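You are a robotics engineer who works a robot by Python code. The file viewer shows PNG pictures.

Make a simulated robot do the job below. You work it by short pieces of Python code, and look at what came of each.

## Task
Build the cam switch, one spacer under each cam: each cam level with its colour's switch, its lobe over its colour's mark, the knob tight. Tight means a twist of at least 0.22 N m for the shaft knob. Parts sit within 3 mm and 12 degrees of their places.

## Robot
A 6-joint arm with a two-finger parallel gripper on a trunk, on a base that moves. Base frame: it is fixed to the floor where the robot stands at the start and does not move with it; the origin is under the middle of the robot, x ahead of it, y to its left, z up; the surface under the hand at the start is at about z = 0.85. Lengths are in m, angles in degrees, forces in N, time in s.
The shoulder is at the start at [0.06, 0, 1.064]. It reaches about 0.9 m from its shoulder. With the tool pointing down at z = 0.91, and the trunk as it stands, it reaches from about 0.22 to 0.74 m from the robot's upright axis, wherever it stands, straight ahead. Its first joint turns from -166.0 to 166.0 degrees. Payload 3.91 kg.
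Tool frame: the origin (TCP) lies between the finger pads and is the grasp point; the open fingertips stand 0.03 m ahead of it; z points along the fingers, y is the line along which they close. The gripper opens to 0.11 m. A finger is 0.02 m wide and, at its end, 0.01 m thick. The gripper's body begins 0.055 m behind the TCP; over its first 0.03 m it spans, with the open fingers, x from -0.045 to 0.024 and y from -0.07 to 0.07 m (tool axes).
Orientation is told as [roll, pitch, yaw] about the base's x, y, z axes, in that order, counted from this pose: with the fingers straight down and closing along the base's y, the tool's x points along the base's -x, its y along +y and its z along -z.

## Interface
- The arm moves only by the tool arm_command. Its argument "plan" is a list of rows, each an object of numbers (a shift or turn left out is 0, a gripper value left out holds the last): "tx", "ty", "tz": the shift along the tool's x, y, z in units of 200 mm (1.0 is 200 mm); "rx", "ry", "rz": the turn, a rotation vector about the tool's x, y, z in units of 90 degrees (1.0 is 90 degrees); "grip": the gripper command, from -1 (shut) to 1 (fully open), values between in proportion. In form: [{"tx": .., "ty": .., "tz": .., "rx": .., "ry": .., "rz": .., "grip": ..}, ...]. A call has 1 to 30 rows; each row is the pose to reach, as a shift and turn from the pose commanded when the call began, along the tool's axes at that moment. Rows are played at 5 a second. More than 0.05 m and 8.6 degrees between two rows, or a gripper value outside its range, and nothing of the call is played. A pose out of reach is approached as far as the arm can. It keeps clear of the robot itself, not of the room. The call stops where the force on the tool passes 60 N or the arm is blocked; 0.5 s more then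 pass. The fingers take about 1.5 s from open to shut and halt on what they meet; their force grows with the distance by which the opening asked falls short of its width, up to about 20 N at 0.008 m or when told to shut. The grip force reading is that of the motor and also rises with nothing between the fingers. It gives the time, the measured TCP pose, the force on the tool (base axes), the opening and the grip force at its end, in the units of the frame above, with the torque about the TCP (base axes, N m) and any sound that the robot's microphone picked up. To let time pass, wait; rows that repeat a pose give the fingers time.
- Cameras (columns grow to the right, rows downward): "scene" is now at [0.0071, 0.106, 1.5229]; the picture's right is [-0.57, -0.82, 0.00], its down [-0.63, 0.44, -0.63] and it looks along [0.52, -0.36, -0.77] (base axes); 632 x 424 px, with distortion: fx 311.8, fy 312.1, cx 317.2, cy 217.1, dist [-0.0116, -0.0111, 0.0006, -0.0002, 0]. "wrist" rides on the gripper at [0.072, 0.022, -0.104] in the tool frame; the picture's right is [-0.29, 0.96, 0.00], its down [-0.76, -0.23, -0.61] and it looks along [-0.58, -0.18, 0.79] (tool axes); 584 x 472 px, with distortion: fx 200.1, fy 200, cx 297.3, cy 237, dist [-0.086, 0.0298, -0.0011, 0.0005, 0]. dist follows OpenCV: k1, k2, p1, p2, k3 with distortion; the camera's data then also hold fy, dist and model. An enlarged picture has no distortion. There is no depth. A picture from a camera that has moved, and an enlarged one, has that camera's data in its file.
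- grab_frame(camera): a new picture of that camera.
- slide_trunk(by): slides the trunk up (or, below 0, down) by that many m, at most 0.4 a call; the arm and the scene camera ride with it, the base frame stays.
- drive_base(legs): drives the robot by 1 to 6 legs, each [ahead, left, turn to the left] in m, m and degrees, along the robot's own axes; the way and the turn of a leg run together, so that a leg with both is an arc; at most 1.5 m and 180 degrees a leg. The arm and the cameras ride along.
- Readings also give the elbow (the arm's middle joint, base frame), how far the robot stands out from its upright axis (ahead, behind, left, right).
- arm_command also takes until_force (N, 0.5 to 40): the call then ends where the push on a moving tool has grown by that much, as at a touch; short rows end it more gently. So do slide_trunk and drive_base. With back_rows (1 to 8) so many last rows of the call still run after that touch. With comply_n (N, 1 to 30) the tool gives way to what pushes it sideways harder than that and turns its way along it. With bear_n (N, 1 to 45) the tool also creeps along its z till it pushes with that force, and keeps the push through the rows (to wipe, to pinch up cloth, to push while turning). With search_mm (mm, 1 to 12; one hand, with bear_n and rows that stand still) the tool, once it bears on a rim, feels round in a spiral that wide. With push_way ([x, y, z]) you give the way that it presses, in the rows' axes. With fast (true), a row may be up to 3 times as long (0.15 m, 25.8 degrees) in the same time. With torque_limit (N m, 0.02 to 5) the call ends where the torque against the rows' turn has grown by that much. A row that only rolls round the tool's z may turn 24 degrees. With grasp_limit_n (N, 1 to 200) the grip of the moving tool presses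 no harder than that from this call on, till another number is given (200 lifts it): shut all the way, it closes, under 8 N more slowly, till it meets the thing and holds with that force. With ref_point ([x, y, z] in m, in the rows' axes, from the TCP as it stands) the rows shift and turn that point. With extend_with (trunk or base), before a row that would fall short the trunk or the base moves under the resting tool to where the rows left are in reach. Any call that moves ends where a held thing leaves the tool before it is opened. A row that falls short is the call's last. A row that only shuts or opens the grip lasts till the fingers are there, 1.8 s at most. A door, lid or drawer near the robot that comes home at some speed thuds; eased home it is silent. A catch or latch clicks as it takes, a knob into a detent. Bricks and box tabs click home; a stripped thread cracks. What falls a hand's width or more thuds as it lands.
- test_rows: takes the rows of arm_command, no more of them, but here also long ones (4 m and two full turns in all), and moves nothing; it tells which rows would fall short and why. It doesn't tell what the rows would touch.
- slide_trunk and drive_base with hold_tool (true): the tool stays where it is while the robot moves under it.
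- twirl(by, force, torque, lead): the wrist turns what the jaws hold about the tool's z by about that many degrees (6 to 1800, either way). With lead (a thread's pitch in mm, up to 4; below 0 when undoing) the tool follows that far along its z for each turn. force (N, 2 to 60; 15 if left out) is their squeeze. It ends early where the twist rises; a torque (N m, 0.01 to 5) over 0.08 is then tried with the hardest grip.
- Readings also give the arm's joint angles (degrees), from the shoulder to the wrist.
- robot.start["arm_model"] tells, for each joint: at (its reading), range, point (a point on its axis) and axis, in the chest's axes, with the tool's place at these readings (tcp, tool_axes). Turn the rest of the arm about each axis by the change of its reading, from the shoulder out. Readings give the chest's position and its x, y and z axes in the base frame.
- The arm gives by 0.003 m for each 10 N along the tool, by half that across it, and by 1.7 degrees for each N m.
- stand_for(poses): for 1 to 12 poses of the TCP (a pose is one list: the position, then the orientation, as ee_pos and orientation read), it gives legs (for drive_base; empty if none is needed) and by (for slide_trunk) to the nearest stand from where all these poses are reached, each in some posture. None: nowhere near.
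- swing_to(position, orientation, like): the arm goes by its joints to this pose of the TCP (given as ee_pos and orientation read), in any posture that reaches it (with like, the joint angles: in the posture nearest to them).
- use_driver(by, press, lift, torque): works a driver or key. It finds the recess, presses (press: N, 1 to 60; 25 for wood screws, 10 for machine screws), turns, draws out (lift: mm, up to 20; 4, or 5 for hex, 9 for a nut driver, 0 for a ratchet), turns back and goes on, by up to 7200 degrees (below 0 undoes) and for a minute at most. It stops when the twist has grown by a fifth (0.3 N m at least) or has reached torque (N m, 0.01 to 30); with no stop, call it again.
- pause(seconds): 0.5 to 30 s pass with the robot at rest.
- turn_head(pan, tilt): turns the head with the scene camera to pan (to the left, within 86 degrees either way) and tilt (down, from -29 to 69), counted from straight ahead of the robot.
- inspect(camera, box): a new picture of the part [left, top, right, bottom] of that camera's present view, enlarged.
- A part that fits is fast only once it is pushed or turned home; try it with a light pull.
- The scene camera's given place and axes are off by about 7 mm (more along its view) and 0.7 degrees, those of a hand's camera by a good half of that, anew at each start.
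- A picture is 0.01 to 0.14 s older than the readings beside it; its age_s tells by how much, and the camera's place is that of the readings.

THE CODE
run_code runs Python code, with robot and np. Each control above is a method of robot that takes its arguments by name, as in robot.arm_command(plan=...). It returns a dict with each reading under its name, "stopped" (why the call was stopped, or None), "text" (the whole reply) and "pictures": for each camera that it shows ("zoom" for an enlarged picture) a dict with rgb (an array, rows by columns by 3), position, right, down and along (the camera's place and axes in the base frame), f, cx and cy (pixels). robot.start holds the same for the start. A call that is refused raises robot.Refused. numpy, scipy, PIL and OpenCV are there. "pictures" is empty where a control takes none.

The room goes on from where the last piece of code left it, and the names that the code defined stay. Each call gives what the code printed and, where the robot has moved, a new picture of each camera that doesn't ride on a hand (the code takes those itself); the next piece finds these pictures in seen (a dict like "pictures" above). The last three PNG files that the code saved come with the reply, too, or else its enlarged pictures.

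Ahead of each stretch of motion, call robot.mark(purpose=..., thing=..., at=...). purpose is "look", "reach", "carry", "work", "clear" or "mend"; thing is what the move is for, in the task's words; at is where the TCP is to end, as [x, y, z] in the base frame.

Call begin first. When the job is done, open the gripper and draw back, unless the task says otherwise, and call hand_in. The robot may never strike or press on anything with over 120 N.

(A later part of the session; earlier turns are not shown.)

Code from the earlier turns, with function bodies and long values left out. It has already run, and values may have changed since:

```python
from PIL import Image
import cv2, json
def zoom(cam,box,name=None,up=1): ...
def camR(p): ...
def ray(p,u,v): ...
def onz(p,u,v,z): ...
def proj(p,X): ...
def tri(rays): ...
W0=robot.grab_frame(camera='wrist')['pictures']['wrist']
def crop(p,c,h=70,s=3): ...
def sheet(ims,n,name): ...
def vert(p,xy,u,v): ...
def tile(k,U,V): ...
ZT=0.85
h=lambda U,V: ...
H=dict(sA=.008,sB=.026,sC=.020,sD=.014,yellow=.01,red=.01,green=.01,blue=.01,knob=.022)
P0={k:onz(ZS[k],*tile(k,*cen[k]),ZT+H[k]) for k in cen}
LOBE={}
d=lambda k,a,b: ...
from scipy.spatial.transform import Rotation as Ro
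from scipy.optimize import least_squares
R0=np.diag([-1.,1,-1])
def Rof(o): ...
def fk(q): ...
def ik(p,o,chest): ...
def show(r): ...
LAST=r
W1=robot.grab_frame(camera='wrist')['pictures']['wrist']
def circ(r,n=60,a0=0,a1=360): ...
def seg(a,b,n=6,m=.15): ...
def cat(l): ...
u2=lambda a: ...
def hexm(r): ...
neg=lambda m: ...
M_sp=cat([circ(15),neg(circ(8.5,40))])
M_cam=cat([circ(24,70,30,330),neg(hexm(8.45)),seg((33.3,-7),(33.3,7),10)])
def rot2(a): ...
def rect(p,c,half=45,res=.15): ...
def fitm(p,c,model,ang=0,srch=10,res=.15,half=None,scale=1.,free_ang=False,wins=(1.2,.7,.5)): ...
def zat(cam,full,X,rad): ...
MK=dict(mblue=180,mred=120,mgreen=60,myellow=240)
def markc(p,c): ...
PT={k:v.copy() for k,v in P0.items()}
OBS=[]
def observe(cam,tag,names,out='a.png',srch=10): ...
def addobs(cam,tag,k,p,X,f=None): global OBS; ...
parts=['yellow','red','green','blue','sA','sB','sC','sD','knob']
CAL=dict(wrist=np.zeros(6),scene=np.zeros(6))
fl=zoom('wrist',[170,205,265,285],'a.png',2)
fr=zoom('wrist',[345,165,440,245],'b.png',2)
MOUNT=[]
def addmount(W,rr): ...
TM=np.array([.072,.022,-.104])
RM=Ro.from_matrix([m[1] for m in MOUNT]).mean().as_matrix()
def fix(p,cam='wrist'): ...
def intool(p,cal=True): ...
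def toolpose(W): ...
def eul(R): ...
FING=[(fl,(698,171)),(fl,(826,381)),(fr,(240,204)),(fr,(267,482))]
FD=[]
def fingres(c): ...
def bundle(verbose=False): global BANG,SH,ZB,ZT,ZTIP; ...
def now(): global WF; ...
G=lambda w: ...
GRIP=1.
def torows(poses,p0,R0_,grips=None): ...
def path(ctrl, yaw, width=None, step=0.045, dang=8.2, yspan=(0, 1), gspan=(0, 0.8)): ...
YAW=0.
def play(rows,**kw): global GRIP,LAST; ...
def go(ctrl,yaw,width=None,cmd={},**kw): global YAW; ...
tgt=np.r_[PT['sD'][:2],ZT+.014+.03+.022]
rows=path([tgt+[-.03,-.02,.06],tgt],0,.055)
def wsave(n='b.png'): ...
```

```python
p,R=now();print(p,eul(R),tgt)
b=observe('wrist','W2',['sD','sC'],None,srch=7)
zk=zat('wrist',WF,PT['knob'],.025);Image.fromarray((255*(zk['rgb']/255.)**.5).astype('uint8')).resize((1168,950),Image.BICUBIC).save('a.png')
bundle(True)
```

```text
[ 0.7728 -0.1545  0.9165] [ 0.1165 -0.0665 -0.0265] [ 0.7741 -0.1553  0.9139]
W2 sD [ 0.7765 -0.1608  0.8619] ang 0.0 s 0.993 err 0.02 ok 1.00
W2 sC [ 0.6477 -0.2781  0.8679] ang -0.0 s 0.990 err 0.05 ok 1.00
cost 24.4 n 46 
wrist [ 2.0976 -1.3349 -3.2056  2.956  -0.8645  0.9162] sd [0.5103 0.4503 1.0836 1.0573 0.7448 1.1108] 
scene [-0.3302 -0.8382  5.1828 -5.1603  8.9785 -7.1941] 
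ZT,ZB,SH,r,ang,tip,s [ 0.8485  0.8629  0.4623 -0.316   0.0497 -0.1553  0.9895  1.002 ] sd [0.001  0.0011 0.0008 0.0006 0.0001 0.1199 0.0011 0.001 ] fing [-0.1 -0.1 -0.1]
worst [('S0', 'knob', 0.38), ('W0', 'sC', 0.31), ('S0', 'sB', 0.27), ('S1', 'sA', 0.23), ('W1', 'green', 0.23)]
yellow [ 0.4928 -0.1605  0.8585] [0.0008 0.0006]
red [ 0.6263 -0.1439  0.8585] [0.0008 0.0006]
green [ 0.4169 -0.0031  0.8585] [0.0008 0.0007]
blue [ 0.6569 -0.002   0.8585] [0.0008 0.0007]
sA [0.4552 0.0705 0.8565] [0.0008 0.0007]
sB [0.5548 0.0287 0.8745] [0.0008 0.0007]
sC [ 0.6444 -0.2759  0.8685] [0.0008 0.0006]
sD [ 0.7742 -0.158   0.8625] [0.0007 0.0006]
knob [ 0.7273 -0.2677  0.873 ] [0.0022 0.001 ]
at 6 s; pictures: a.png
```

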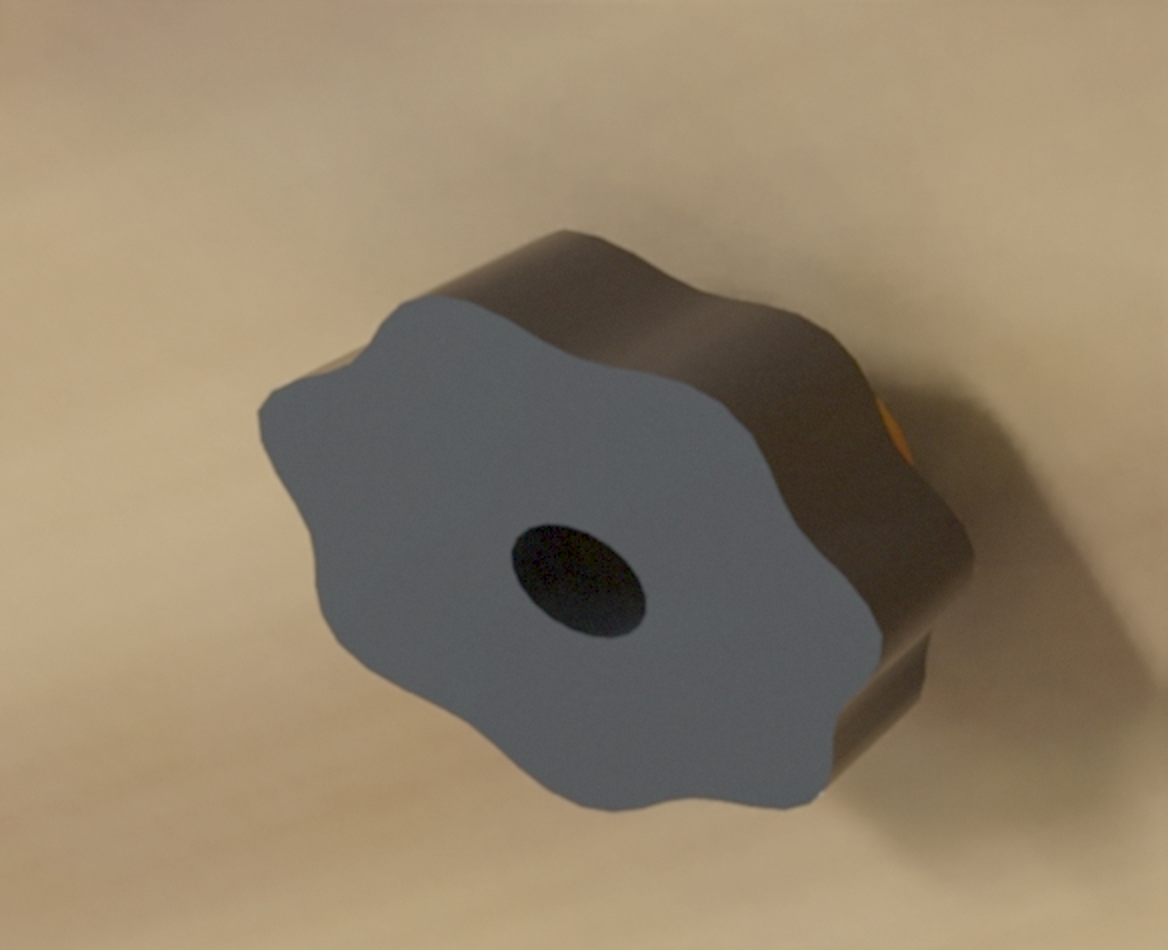

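```python
addobs('wrist','W2','knob',zk,onz(zk,*h(579.5,581),.873));OBS[-1]['w']=1.5
tgt=np.r_[PT['sD'][:2],ZT+.03+.0055]
go([tgt],0,.046,step=.025)
play([dict(grip=-1)])
print(tgt)
def inhand(k,z,ang=0,name='a.png',model=None):
    # pose of the held part's top face in a hand frame (x ahead, y left, z up at yaw 0)
    p,R=now();X=p+R@np.array([0,0,z]);zp=zat('wrist',WF,X,.024 if k[0]!='x' and k not in LOBE else .038)
    q=intool(zp);q['position']=R0@q['position']
    for a in('right','down','along'): q[a]=R0@q[a]
    f=fitm(q,np.array([0,0,-z]),model or (M_cam if k in LOBE else M_sp),ang,srch=5,res=.1,free_ang=k[0]!='s')
    X=q['position']+(f['X']-q['position'])*1.002/f['s']
    print('in hand',k,f['X']*1e3,'by size',X*1e3,'ang %.2f s %.4f err %.2f ok %.2f'%(f['ang'],f['s'],f['err'],f['ok']))
    im=Image.new('RGB',(584+360,475));im.paste(Image.fromarray(zp['rgb']),(0,0));im.paste(f['vis'],(584,0));im.save(name)
    f['Xs']=X;f['q']=q;return f
p,R=now();zin=p[2]-PT['sD'][2];IH=inhand('sD',zin)
```

```text
{'stopped': None, 'time_s': 6.8, 'ee_pos': [0.7738, -0.1591, 0.8825], 'orientation': [0.1, 0.1, -0.1], 'contact_force': [-0.7, -1.3, 0.1], 'torque': [-0.01, 0.0, 0.02], 'grip_width': 0.0465, 'gripper_force': 0.1, 'joint angles': [-0.4, 73.1, 0.0, 30.6, 0.1, 76.2, 0.5], 'chest position': [0.0547, -0.1654, 1.064], 'robot x, y, heading': [0.0536, -0.166, 0.1]}
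  > joints allow a turn about the tool's z of: [170.0, -170.0]
  tool [ 0.7747 -0.1593  0.8826] [ 0.0833 -0.0034 -0.0203] rows 3
{'stopped': None, 'time_s': 7.5, 'ee_pos': [0.7738, -0.1592, 0.8826], 'orientation': [0.0, 0.2, 0.0], 'contact_force': [0.1, -0.3, 1.6], 'torque': [0.03, -0.02, 0.0], 'grip_width': 0.0282, 'gripper_force': 20.0, 'joint angles': [-0.4, 73.2, 0.0, 30.5, 0.0, 76.4, 0.5], 'chest position': [0.0547, -0.1653, 1.064], 'robot x, y, heading': [0.0536, -0.166, 0.1]}
  > mean force: [-0.16, 0.04, -0.2]
  > joints allow a turn about the tool's z of: [170.0, -170.0]
  tool [ 0.7746 -0.1594  0.8827] [ 0.0175  0.1082 -0.0153] rows 1
[ 0.7742 -0.158   0.884 ]
in hand sD [  0.6097  -0.3825 -20.1802] by size [  0.8438  -0.4615 -20.574 ] ang -0.00 s 0.9989 err 0.03 ok 0.87
at 8 s; pictures: scene, a.png
```

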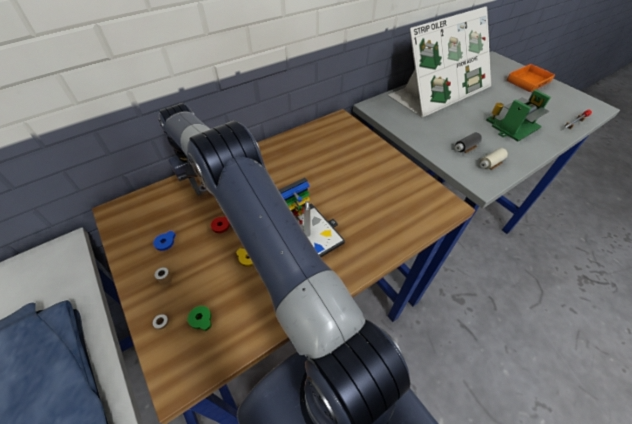

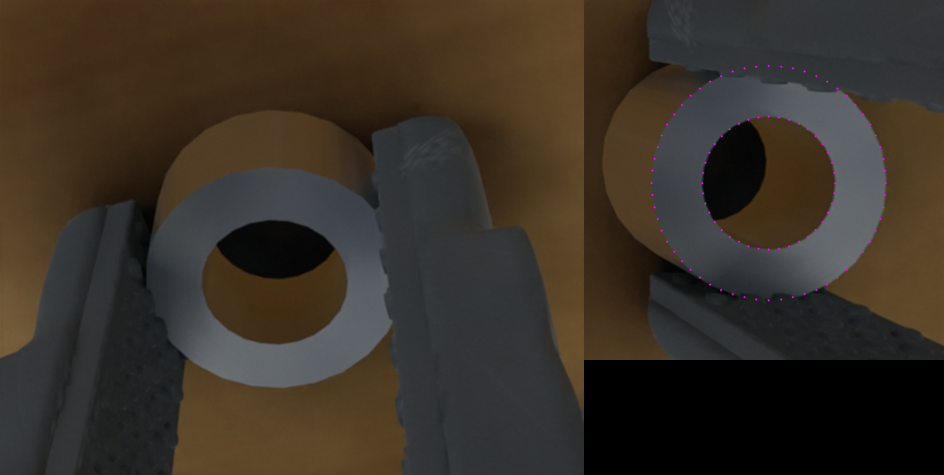

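```python
M_kh=neg(circ(4.25,40))
f=fitm(fix(zk),PT['knob'],M_kh,srch=5,res=.1);print(f['X'],f['s'])
zk2=zat('wrist',WF,PT['knob'],.025);f=fitm(fix(zk2),PT['knob'],M_kh,srch=5,res=.1);print(f['X'],f['s'])
print(tri([ray(fix(zk),*h(579.5,581)),ray(fix(fr),*h(387,835))]))
wsave('b.png')
print(np.array([m[0] for m in MOUNT]))
Image.fromarray((255*(rect(fix(zk),PT['knob'],25,.06)[::-1]/255.)**.5).astype('uint8')).save('a.png')
```

```text
[ 0.7276 -0.2681  0.873 ] 1.0047420921680315
[ 0.7291 -0.2679  0.873 ] 0.9994603644515306
(array([ 0.7276, -0.2678,  0.8734]), [6.695345494680096e-05, 6.69534549467403e-05])
[[ 0.0734  0.0213 -0.1029]
 [ 0.0724  0.0222 -0.105 ]
 [ 0.0725  0.02   -0.1038]
 [ 0.0713  0.0218 -0.1039]
 [ 0.0714  0.0218 -0.104 ]]
at 8 s; pictures: b.png, a.png
```

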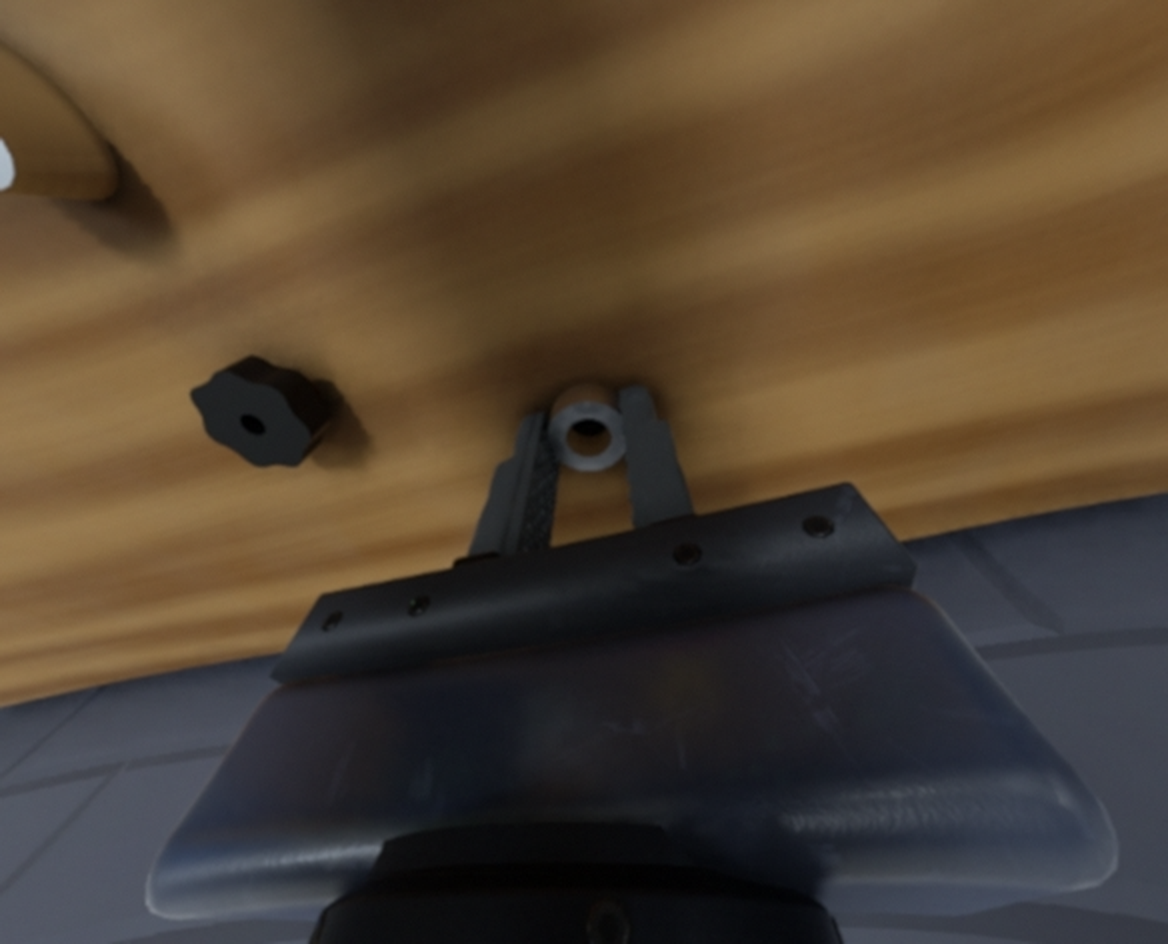

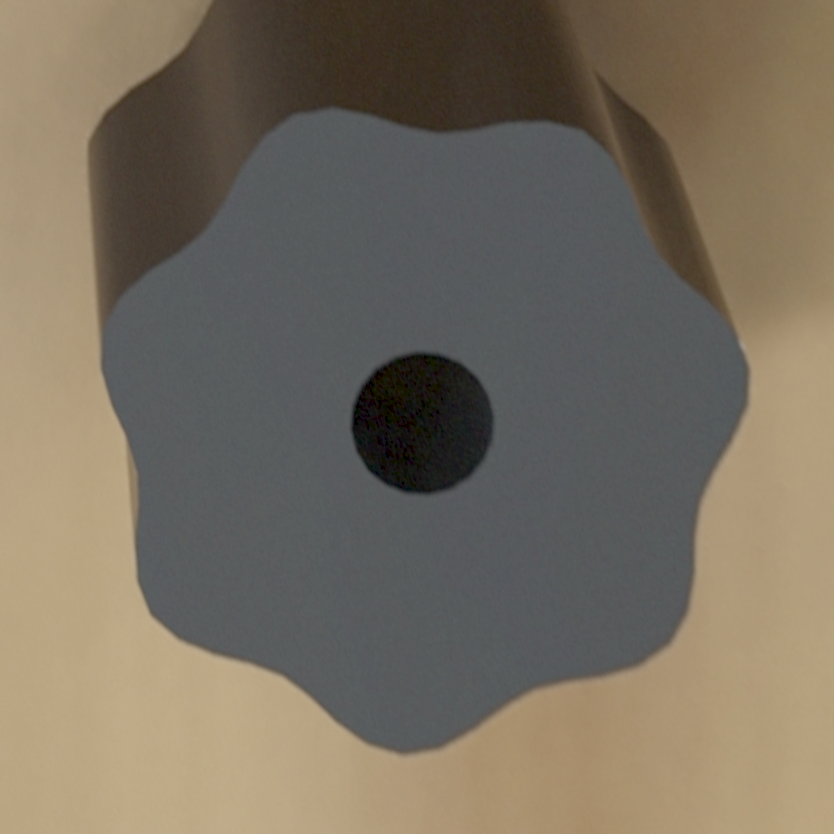

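```python
def meas():
    p,R=now();return (p+np.array(LAST['ee_pos']))/2,Ro.from_matrix([R,Rof(LAST['orientation'])]).mean().as_matrix()
CP,CR=meas();CP=(CP+np.array([.7745,-.1585,.8825]))/2
def path(ctrl,yaw,width=None,step=.045,dang=8.2,yspan=(0,1),gspan=(0,.8)):
    p0,Rs=CP,CR;e0=eul(Rs);P=np.array([p0]+[np.array(c,float) for c in ctrl])
    y0=e0[2]+360*round((YAW-e0[2])/360)
    Q=[P[0]]
    for a,b,c in zip(P[:-2],P[1:-1],P[2:]):
        la,lc=np.linalg.norm(a-b),np.linalg.norm(c-b);s_=b+(a-b)*min(.5,.035/la);e_=b+(c-b)*min(.5,.035/lc)
        Q+=[(1-t)**2*s_+2*t*(1-t)*b+t*t*e_ for t in np.linspace(0,1,15)]
    Q=np.array(Q+[P[-1]]);L=np.r_[0,np.cumsum(np.linalg.norm(np.diff(Q,axis=0),axis=1)+1e-9)]
    s=np.linspace(0,1,600);X=np.c_[[np.interp(s*L[-1],L,Q[:,i]) for i in range(3)]].T
    fy=np.clip((s-yspan[0])/(yspan[1]-yspan[0]),0,1);Y=y0+(yaw-y0)*fy
    T=np.r_[0,np.cumsum(np.maximum(np.diff(s)*L[-1]/step,np.abs(np.diff(Y))/dang))]
    n=max(2,int(np.ceil(T[-1]+1.4)));v=np.ones(n);v[0]=.5;v[-1]=.35
    if n>3: v[-2]=.75
    si=np.interp(np.cumsum(v)/v.sum()*T[-1],T,s)
    global PLAN
    PLAN=poses=[(np.array([np.interp(u,s,X[:,i]) for i in range(3)]),Rof([*(e0[:2]*(1-u)),np.interp(u,s,Y)])) for u in si]
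    grips=None if width is None else GRIP+(G(width)-GRIP)*np.clip((si-gspan[0])/(gspan[1]-gspan[0]),0,1)
    return torows(poses,p0,Rs,grips)
def show(r):
    print({k:r.get(k) for k in ('stopped','time_s','ee_pos','orientation','contact_force','torque','grip_width','gripper_force')})
    for l in r['text'].split('\n'):
        if l.split(':')[0] not in ('time_s','ee_pos','orientation','contact_force','torque','grip_width','gripper_force','joint angles','chest position','robot x, y, heading','elbow','trunk travel left (down, up)','stands out','chest axes','head pan, tilt',"joints allow a turn about the tool's z of"): print('  >',l)
def play(rows,**kw):
    global LAST,GRIP,CP,CR
    LAST=robot.arm_command(plan=rows,**kw)
    for r_ in rows:
        if 'grip' in r_: GRIP=r_['grip']
    l=rows[-1];CP=CP+CR@np.array([l.get(a,0) for a in('tx','ty','tz')])*.2;CR=CR@Ro.from_rotvec(np.array([l.get(a,0) for a in('rx','ry','rz')])*np.pi/2).as_matrix()
    show(LAST);p,R=meas();print('  meas-cmd mm',np.round((p-CP)*1e3,1),'deg',np.round(np.degrees(Ro.from_matrix(R@CR.T).as_rotvec()),2),'rows',len(rows))
    moved=any(abs(l.get(a,0))>1e-6 for a in('tx','ty','tz','rz'))
    g=1 if (LAST['stopped'] or 'bear_n' in kw or np.linalg.norm(p-CP)>.004) else .35 if moved else 0
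    CP=CP+g*(p-CP);CR=Ro.from_rotvec(g*Ro.from_matrix(R@CR.T).as_rotvec()).as_matrix()@CR
    return LAST
def mk(purpose,thing,at): robot.mark(purpose=purpose,thing=thing,at=[round(float(a),4) for a in at])
def oncmd(p):
    q=dict(p);q['position']=CP+CR@TM;q['right'],q['down'],q['along']=(CR@RM).T;return fix(q)
def shaft(tag,names=list(MK),out='b.png'):
    now();E=[];ims=[]
    for k in names:
        p=zat('wrist',WF,PT[k],.03)
        if p is None: continue
        q=oncmd(p);f=markc(q,PT[k]);e=f['X'][:2]-(PT[k][:2]-SH);ims.append(f['vis']);print(' ',k,e,round(f['s']))
        if abs(f['s']-503)<14:
            E.append(e);addobs('wrist',tag,k,p,onz(p,*proj(q,f['X']),ZB))
    if out: sheet(ims,4,out)
    return np.mean(E,0)
mk('carry','14 mm spacer',[*SH,ZTIP-.05])
go([CP+[-.006,0,.07],[.60,-.25,1.058],[*SH,ZTIP+.0345+.012]],20,yspan=(.1,1))
IH=inhand('sD',.0203);s=shaft('W3');print('shaft',s,'part',CP+CR@R0@IH['X']);wsave('c.png')
```

```text
{'stopped': None, 'time_s': 11.0, 'ee_pos': [0.461, -0.3174, 1.0337], 'orientation': [0.1, 0.3, 20.3], 'contact_force': [0.1, -0.2, -1.0], 'torque': [-0.01, 0.02, 0.0], 'grip_width': 0.0282, 'gripper_force': 20.0}
  meas-cmd mm [-1.3 -1.  -2. ] deg [0.01 0.32 0.24] rows 12
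in hand sD [  0.7231  -0.4196 -20.3   ] by size [  0.8428  -0.4599 -20.5011] ang -0.00 s 1.0004 err 0.03 ok 0.84
  mblue [ 0.4643 -0.3139] 515
  mred [ 0.4644 -0.3138] 510
  mgreen [ 0.4647 -0.3137] 514
  myellow [ 0.4645 -0.314 ] 509
shaft [ 0.4645 -0.3139] part [ 0.4626 -0.3165  1.015 ]
at 11 s; pictures: scene, a.png, b.png, c.png
```

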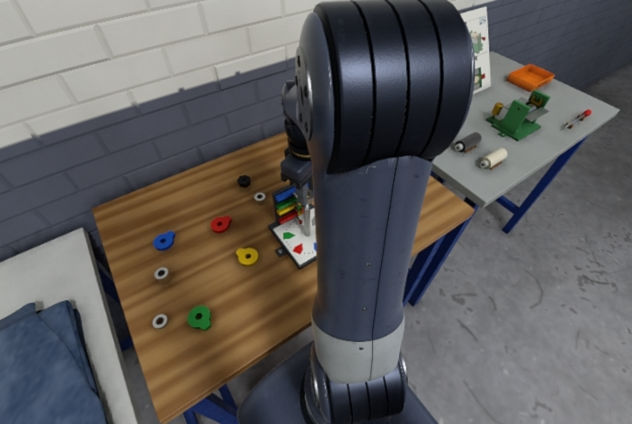

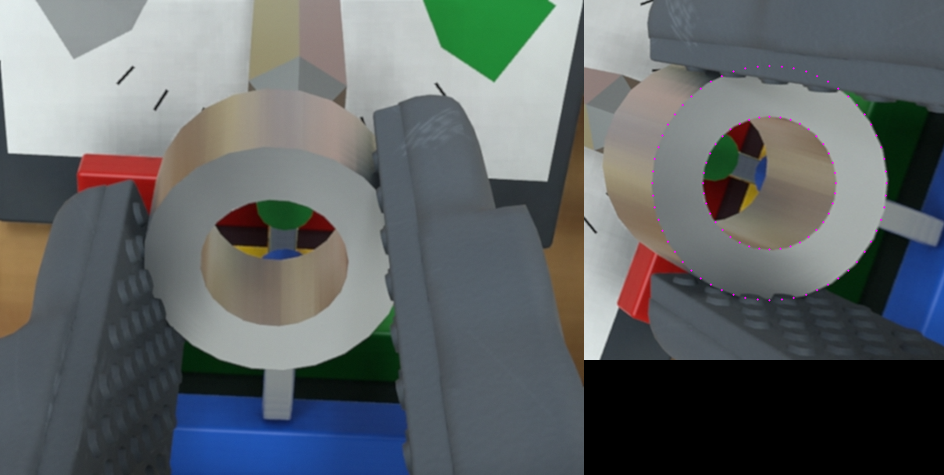

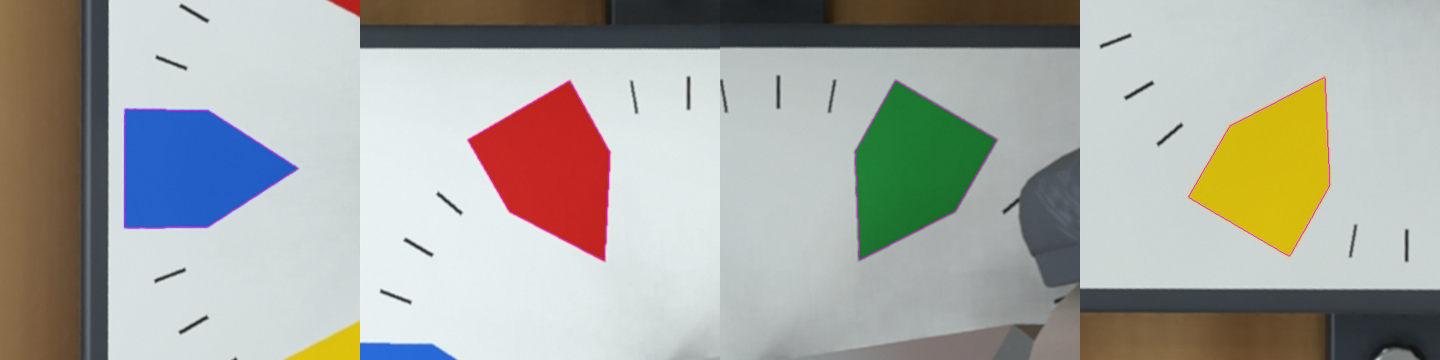

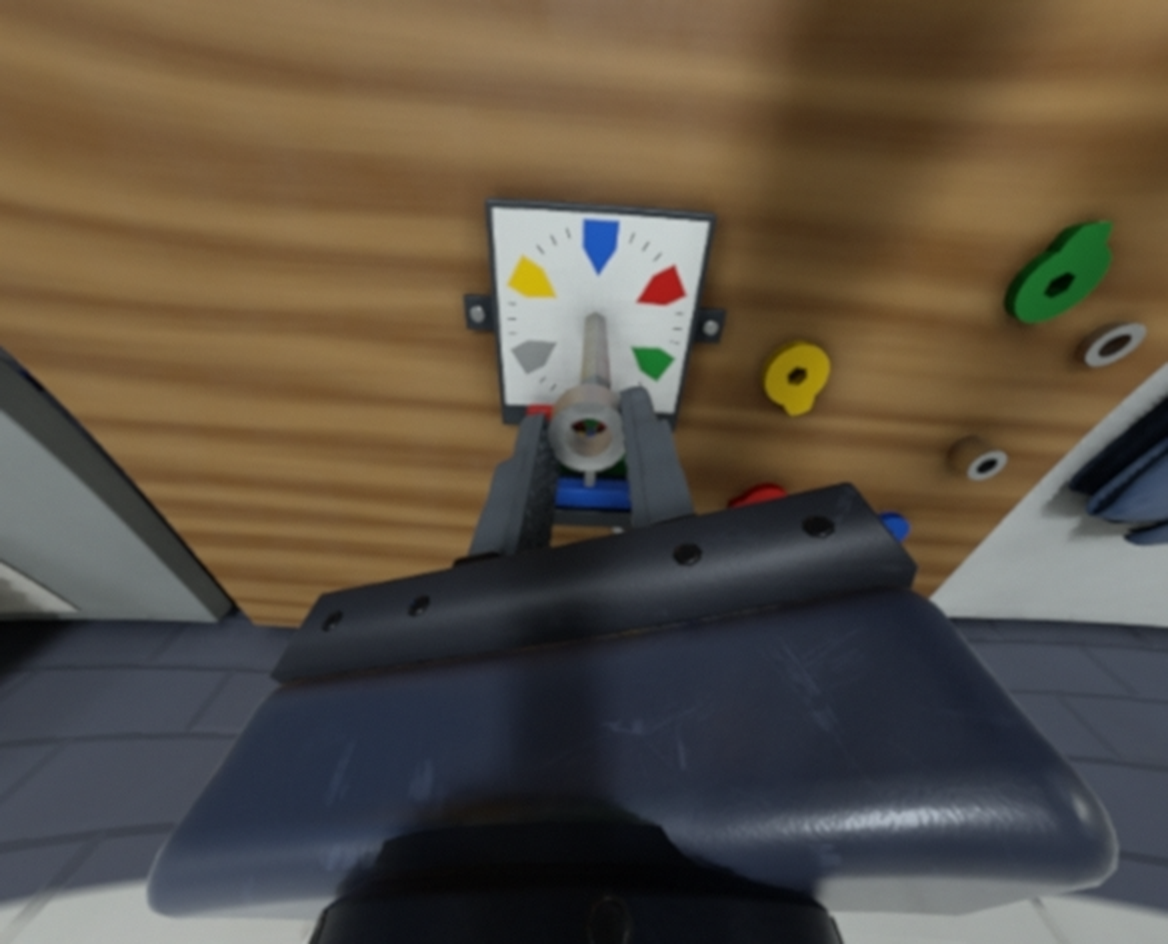

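```python
b=observe('wrist','W3',['yellow','green','sA','sB'],None,srch=12)
def bundle(verbose=False):
    global ZT,ZB,SH,BANG,ZTIP,TAGE,SC
    tags=sorted({o['tag'] for o in OBS})
    def pts(x):
        D={k:np.r_[x[20+2*i:22+2*i],x[12]+H[k]] for i,k in enumerate(parts)}
        D['knob'][2]+=x[-1]
        for k,a in MK.items(): D[k]=np.r_[x[14:16]+x[16]*u2(a+x[17]),x[13]]
        D['tip']=np.r_[x[14:16],x[18]]; return D
    n0=20+2*len(parts)
    def fun(x,det=False):
        D=pts(x);r=[];dd=[];Rc={}
        for o in OBS:
            c=x[:6] if o['cam']=='wrist' else x[6:12]; e=x[n0+6*tags.index(o['tag']):][:6]
            if o['tag'] not in Rc: Rc[o['tag']]=cv2.Rodrigues(c[3:]+e[3:])[0].T
            v=Rc[o['tag']]@(o['R'].T@(D[o['k']]-o['o'])-c[:3]-e[:3]);n=np.linalg.norm(v)
            s=(.00005+.0002*n)*o.get('w',1)
            r+=list((v-o['d']*n)/s)
            if o['rng']: r.append((o['rng']*x[19]/n-1)/.003)
            if det: dd.append((o['tag'],o['k'],round(float(np.linalg.norm(v-o['d']*n))*1e3,2)))
        r+=list(x[:3]/.003)+list(x[3:6]/.006)+list(x[6:9]/.006)+list(x[9:12]/.01)+[(x[19]-1)/.004,(x[12]-.85)/.005,x[-1]/.005]+fingres(x)
        for i,k in enumerate(parts): r+=list((x[20+2*i:22+2*i]-P0[k][:2])/.1)
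        r+=list((x[n0:-1].reshape(-1,6)/np.array([.0008]*3+[.0017]*3)).ravel())
        return dd if det else np.array(r)
    x0=np.r_[CAL['wrist'],CAL['scene'],.85,.861,.465,-.317,.05,0,.987,1,np.concatenate([PT[k][:2] for k in parts]),np.zeros(6*len(tags)+1)]
    s=least_squares(fun,x0,x_scale='jac',loss='soft_l1',f_scale=2);x=s.x;sd=np.sqrt(np.diag(np.linalg.inv(s.jac.T@s.jac)))
    CAL['wrist'],CAL['scene']=x[:6],x[6:12];ZT,ZB,SH,BANG,ZTIP,SC=x[12],x[13],x[14:16],x[17],x[18],x[19];PT.update(pts(x))
    TAGE=dict(zip(tags,x[n0:-1].reshape(-1,6)))
    print('cost',round(s.cost,1),'n',len(OBS),'\nwrist',x[:6]*1e3,'sd',sd[:6]*1e3,'\nZT,ZB,SH,r,ang,tip,s',x[12:20],'sd',sd[12:20],'fing',np.round(fingres(x),1))
    print('worst',sorted(fun(x,True),key=lambda t:-t[2])[:4])
    if verbose:
        for i,k in enumerate(parts): print(k,PT[k])
        for t in tags: print(t,np.round(TAGE[t]*1e3,1))
def truepose(tag):
    o=[o for o in OBS if o['tag']==tag][-1];c=CAL['wrist'];e=TAGE[tag]
    Rc=o['R']@cv2.Rodrigues(c[3:]+e[3:])[0];pc=o['o']+o['R']@(c[:3]+e[:3])
    R=Rc@(RM@cv2.Rodrigues(c[3:])[0]).T;return pc-R@(TM+RM@c[:3]),R
bundle(True)
p,R=truepose('W3');print('true',p,eul(R),'cmd',CP,eul(CR));print('part',p+R@R0@IH['Xs'],'shaft',SH)
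SF=robot.grab_frame(camera='scene')['pictures']['scene']
z=zat('scene',SF,[*SH,.99],.03);Image.fromarray(z['rgb']).resize((1264,842),Image.BICUBIC).save('a.png')
```

```text
W3 yellow [ 0.4964 -0.1611  0.8585] ang 24.1 s 0.997 err 0.03 ok 0.94
W3 green [ 0.4202 -0.0047  0.8585] ang -169.0 s 0.994 err 0.03 ok 0.95
W3 sA [0.4581 0.0699 0.8565] ang -0.0 s 0.997 err 0.05 ok 1.00
W3 sB [0.5575 0.0285 0.8745] ang -0.0 s 0.997 err 0.05 ok 1.00
cost 28.7 n 55 
wrist [ 2.1769 -1.3916 -3.4327  2.8321 -1.3928  1.7548] sd [0.5555 0.4777 1.0606 1.4931 1.7379 2.0483] 
ZT,ZB,SH,r,ang,tip,s [ 0.8489  0.8634  0.4622 -0.3154  0.0496 -0.1922  0.9899  1.0012] sd [0.0012 0.0012 0.0008 0.0007 0.0001 0.137  0.0011 0.0018] fing [ 0.1 -0.   0. ]
worst [('S0', 'sB', 0.31), ('S0', 'knob', 0.29), ('S0', 'sA', 0.26), ('S0', 'sC', 0.25)]
yellow [ 0.4929 -0.1602  0.8589]
red [ 0.6263 -0.1435  0.8589]
green [ 0.4171 -0.0029  0.8589]
blue [ 0.657  -0.0017  0.8589]
sA [0.4553 0.0708 0.8569]
sB [0.5548 0.029  0.8749]
sC [ 0.6443 -0.2753  0.8689]
sD [ 0.7742 -0.1575  0.8629]
knob [ 0.7275 -0.2674  0.8733]
S0 [ 0.1 -0.1  0.1 -0.   0.2 -0.2]
S1 [-0.1  0.1  0.  -0.1  0.   0.1]
W0 [-0.   0.2  0.8 -0.5  1.1 -0.5]
W1 [ 0.1 -0.5 -0.4 -0.   0.6 -0.1]
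W2 [ 0.5  0.1 -0.2 -0.2  0.3  0.5]
W3 [-0.6  0.  -0.4  1.  -2.8  0.1]
true [ 0.4607 -0.3176  1.0346] [ 0.0305  0.3832 20.0747] cmd [ 0.4618 -0.3163  1.0353] [ 0.0405  0.1041 20.0837]
part [ 0.4615 -0.3177  1.014 ] shaft [ 0.4622 -0.3154]
at 11 s; pictures: a.png
```

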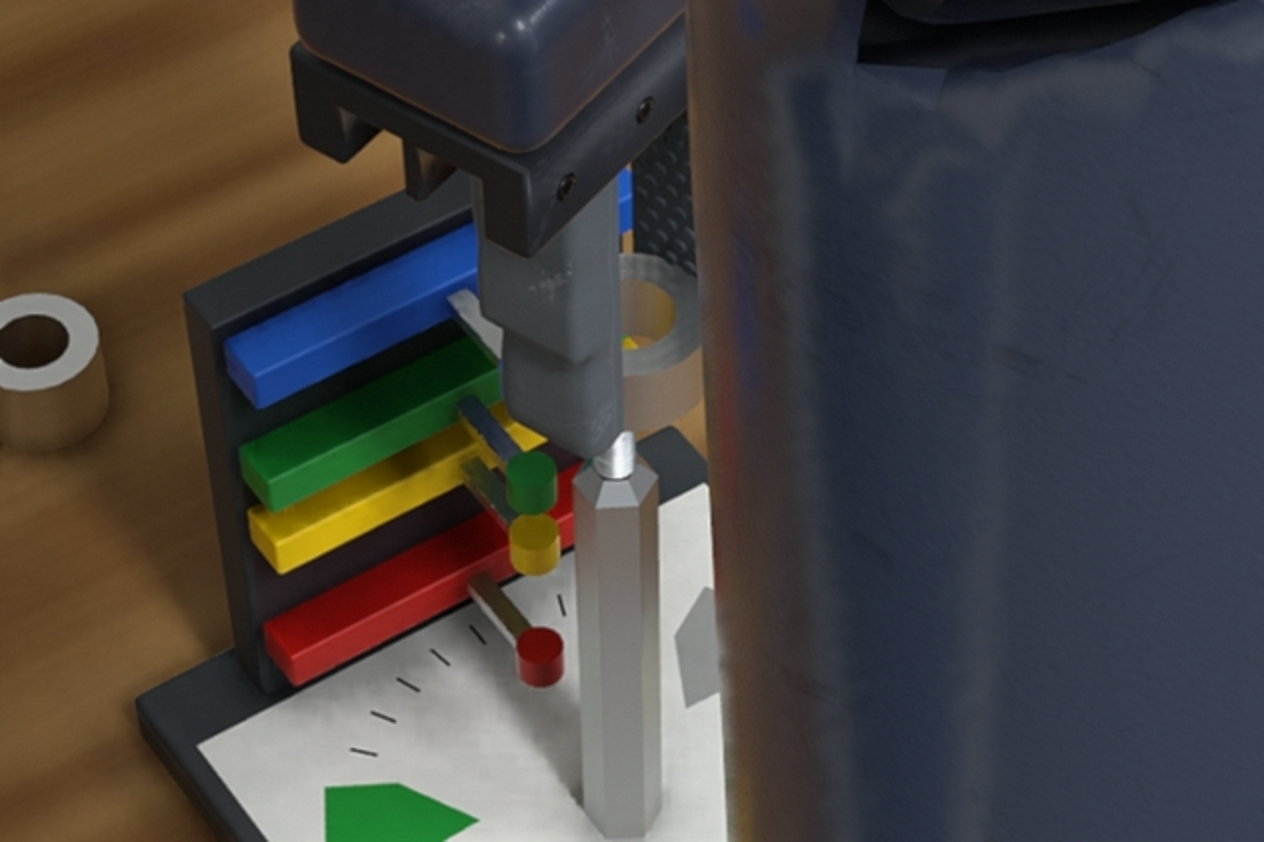

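```python
part=p+R@R0@IH['Xs']
d=np.r_[SH-part[:2],ZTIP-part[2]]
go([CP+[d[0],d[1],d[2]*.35],CP+d],20,step=.015,cmd=dict(until_force=6))
M_tip=circ(3.1,40)
def tipoff(k,zin,ang=0):
    IH=inhand(k,zin,ang);return IH
IH=inhand('sD',.0205)
f=fitm(IH['q'],IH['X'],M_tip,srch=3,res=.05,wins=(.5,.3));print('tip',f['X']*1e3,f['s'],f['err']);f['vis'].save('b.png')
```

```text
{'stopped': None, 'time_s': 12.6, 'ee_pos': [0.4637, -0.3152, 1.0092], 'orientation': [-0.3, -0.1, 20.2], 'contact_force': [-0.3, 0.6, 0.4], 'torque': [0.01, 0.01, 0.0], 'grip_width': 0.0282, 'gripper_force': 20.4}
  meas-cmd mm [ 0.8 -0.6 -1.4] deg [-0.31 -0.23  0.17] rows 4
in hand sD [  0.7653  -0.4251 -20.5   ] by size [  0.6648  -0.3911 -20.3311] ang -0.00 s 1.0033 err 0.03 ok 0.82
tip [ -0.0495  -1.225  -20.5   ] 0.9664520060922499 0.016472595402243856
at 13 s; pictures: scene, a.png, b.png
```

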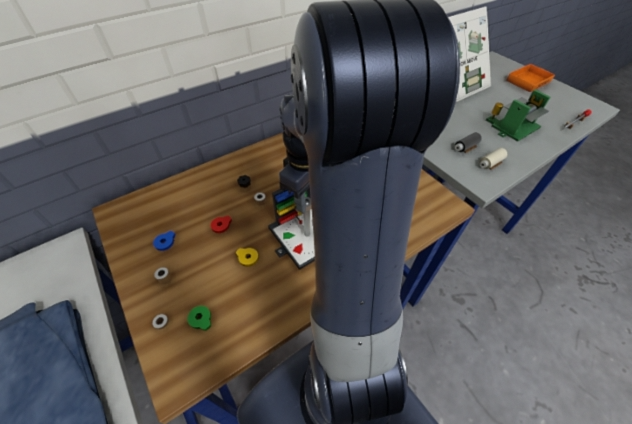

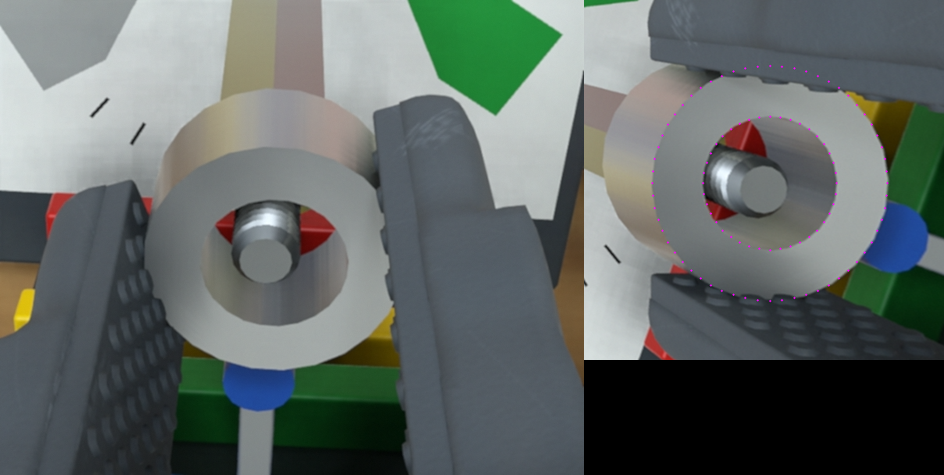

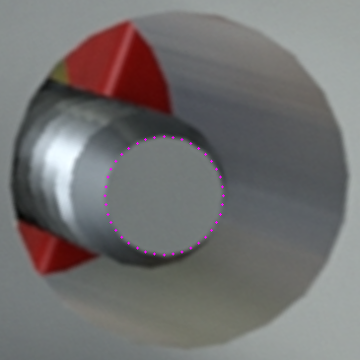

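```python
M_tip=circ(3.0,40)
d=CR@R0@(f['X']-IH['X']);d[2]=0
a=CP+d*.9
go([a+[0,0,-.005],[a[0],a[1],.9395]],20,step=.012,cmd=dict(until_force=8))
IH=inhand('sD',.0205);wsave('b.png')
def sview(z=.95,r=.05,name='c.png'):
    global SF
    SF=robot.grab_frame(camera='scene')['pictures']['scene']
    q=zat('scene',SF,[*SH,z],r);Image.fromarray(q['rgb']).resize((1264,842),Image.BICUBIC).save(name);return q
z=sview()
```

```text
{'stopped': None, 'time_s': 15.8, 'ee_pos': [0.4647, -0.3135, 0.9397], 'orientation': [-0.1, -0.2, 20.2], 'contact_force': [-0.4, -0.5, 0.5], 'torque': [-0.03, 0.0, -0.01], 'grip_width': 0.0268, 'gripper_force': 19.8}
  meas-cmd mm [2.2 0.7 0.2] deg [-0.05 -0.24  0.17] rows 8
in hand sD [ -0.8914  -0.3947 -20.5   ] by size [ -0.9986  -0.3577 -20.3158] ang 0.00 s 1.0035 err 0.04 ok 0.62
at 16 s; pictures: scene, a.png, b.png, c.png
```

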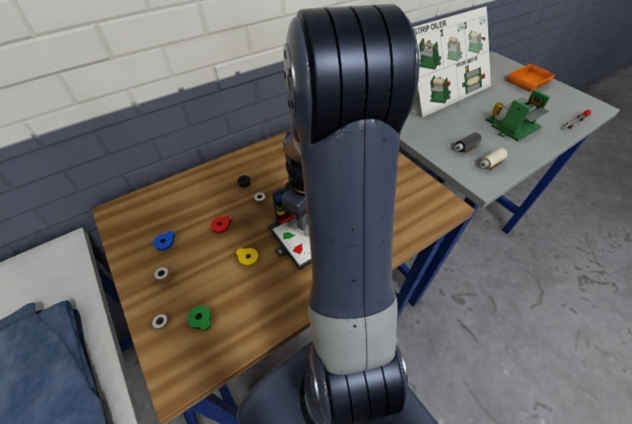

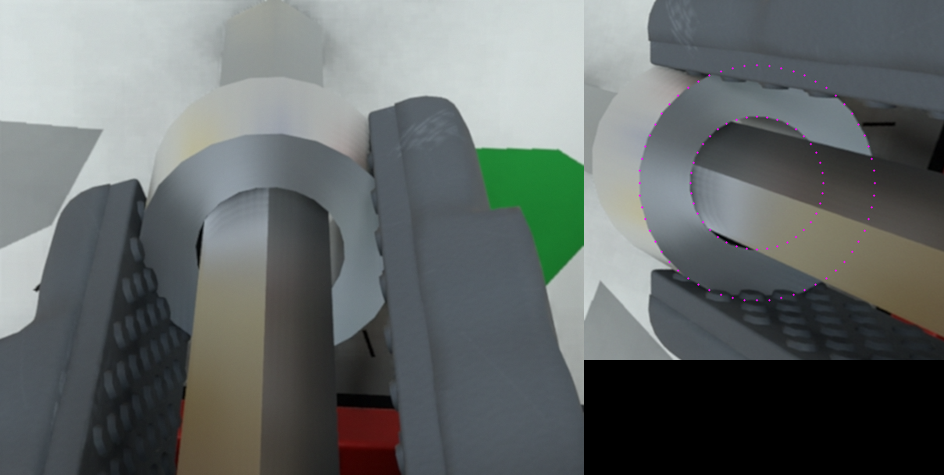

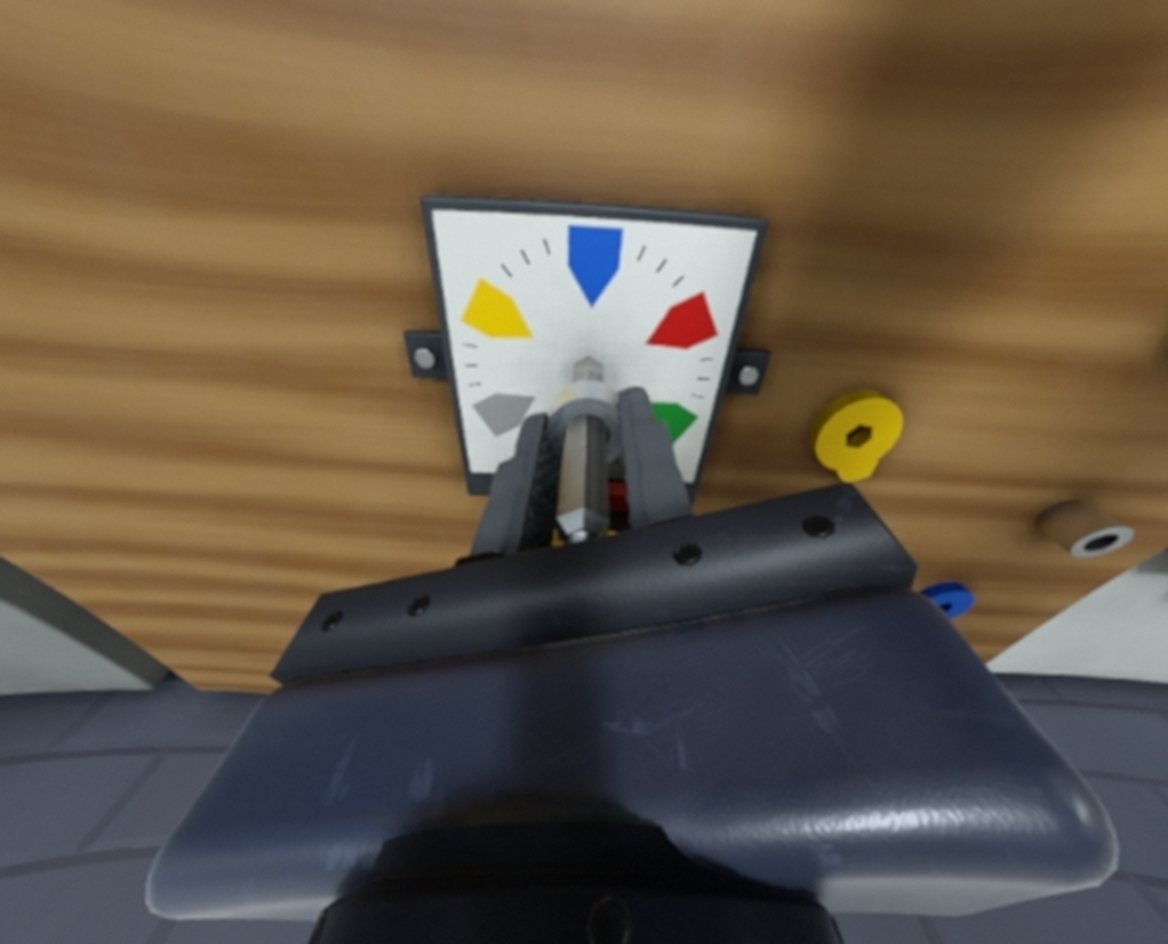

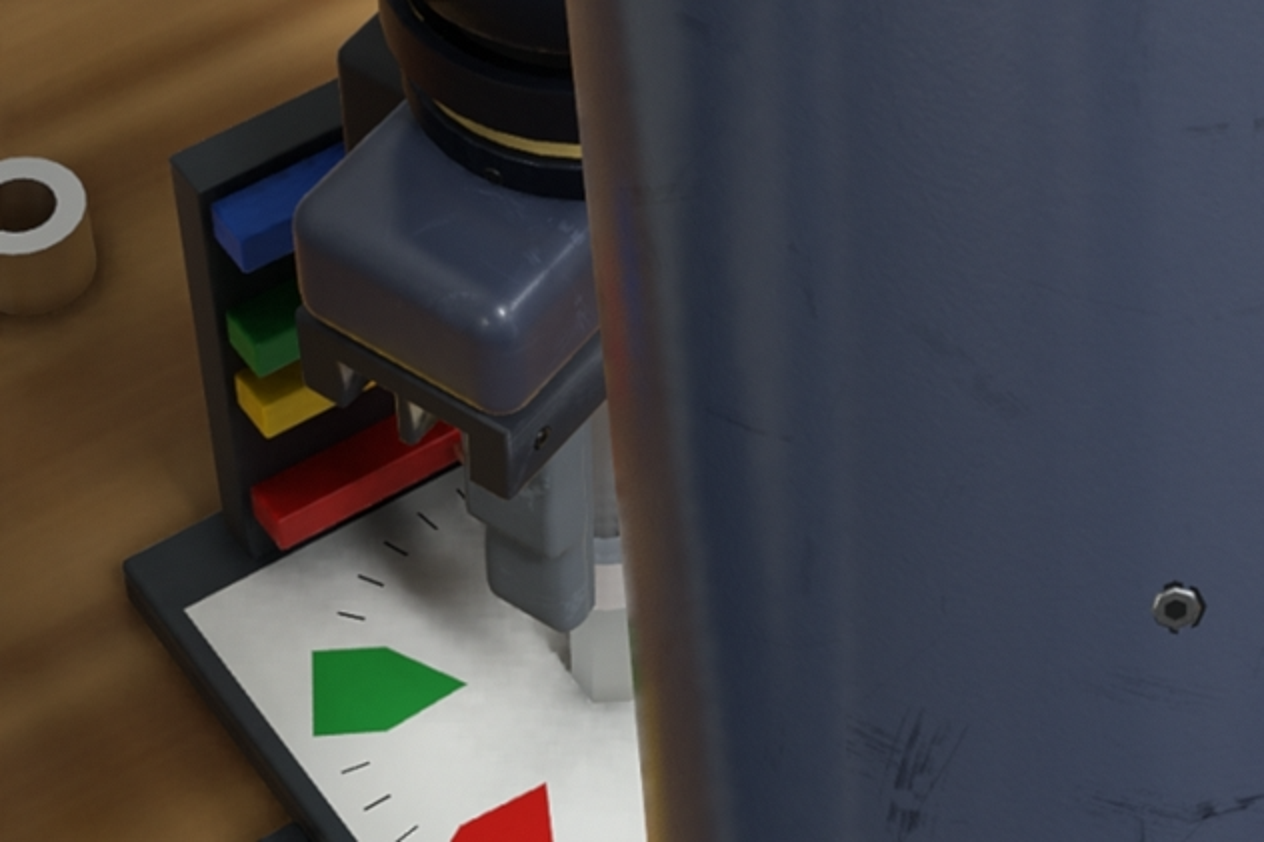

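```python
mk('clear','14 mm spacer',[*CP[:2],1.04])
play([dict(grip=G(.042))])
z=zat('wrist',WF,[*SH,ZB+.014],.04);Image.fromarray(z['rgb']).save('b.png')
f=fitm(fix(z),np.r_[SH,ZB+.014],M_sp,srch=4);print(f['X'],f['s'],f['err'])
LOBE.update(red=-79.3,yellow=23.7,green=-169.4,blue=-64.0)
assert abs(f['s']-1)<.02 and f['err']<.1
k='red';mk('reach','red cam',[*PT[k][:2],ZT+.0325])
hov=np.r_[PT[k][:2],ZT+.058]
go([[*CP[:2],1.06],[hov[0]-.03,hov[1]-.03,1.03],hov+[0,0,.04],hov],LOBE[k]-150+360,.068,yspan=(.21,.97),gspan=(.25,.8))
def locate(k,name='a.png'):
    now();p=zat('wrist',WF,PT[k],.04 if k in LOBE else .028);q=oncmd(p)
    f=fitm(q,PT[k],M_cam if k in LOBE else M_sp,LOBE.get(k,0),srch=7,free_ang=k in LOBE)
    f['Xs']=q['position']+(f['X']-q['position'])*1.002/f['s'];f['vis'].save(name)
    print(k,'map',PT[k],'seen',f['X'],'by size',f['Xs'],'ang %.2f err %.2f'%(f['ang'],f['err']));return f
L=locate(k);wsave('c.png')
```

```text
{'stopped': None, 'time_s': 16.4, 'ee_pos': [0.464, -0.3122, 0.9398], 'orientation': [-0.1, -0.2, 20.2], 'contact_force': [-0.6, -0.1, 0.2], 'torque': [0.02, -0.03, 0.02], 'grip_width': 0.0422, 'gripper_force': 0.1}
  > mean force: [-0.44, -0.46, 0.18]
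  meas-cmd mm [ 1.   1.9 -0.2] deg [ 0.02 -0.16  0.11] rows 1
[ 0.4622 -0.3158  0.8774] 0.9849956094056364 0.026956225252008015
{'stopped': None, 'time_s': 21.0, 'ee_pos': [0.6257, -0.1424, 0.9058], 'orientation': [0.1, -0.2, 130.7], 'contact_force': [0.1, -0.1, 1.0], 'torque': [0.01, 0.01, 0.0], 'grip_width': 0.0666, 'gripper_force': 0.0}
  meas-cmd mm [-0.1  0.6 -0.5] deg [0.07 0.15 0.  ] rows 18
red map [ 0.6263 -0.1435  0.8589] seen [ 0.6277 -0.1435  0.8589] by size [ 0.6274 -0.1428  0.8574] ang -78.99 err 0.03
at 21 s; pictures: scene, b.png, a.png, c.png
```

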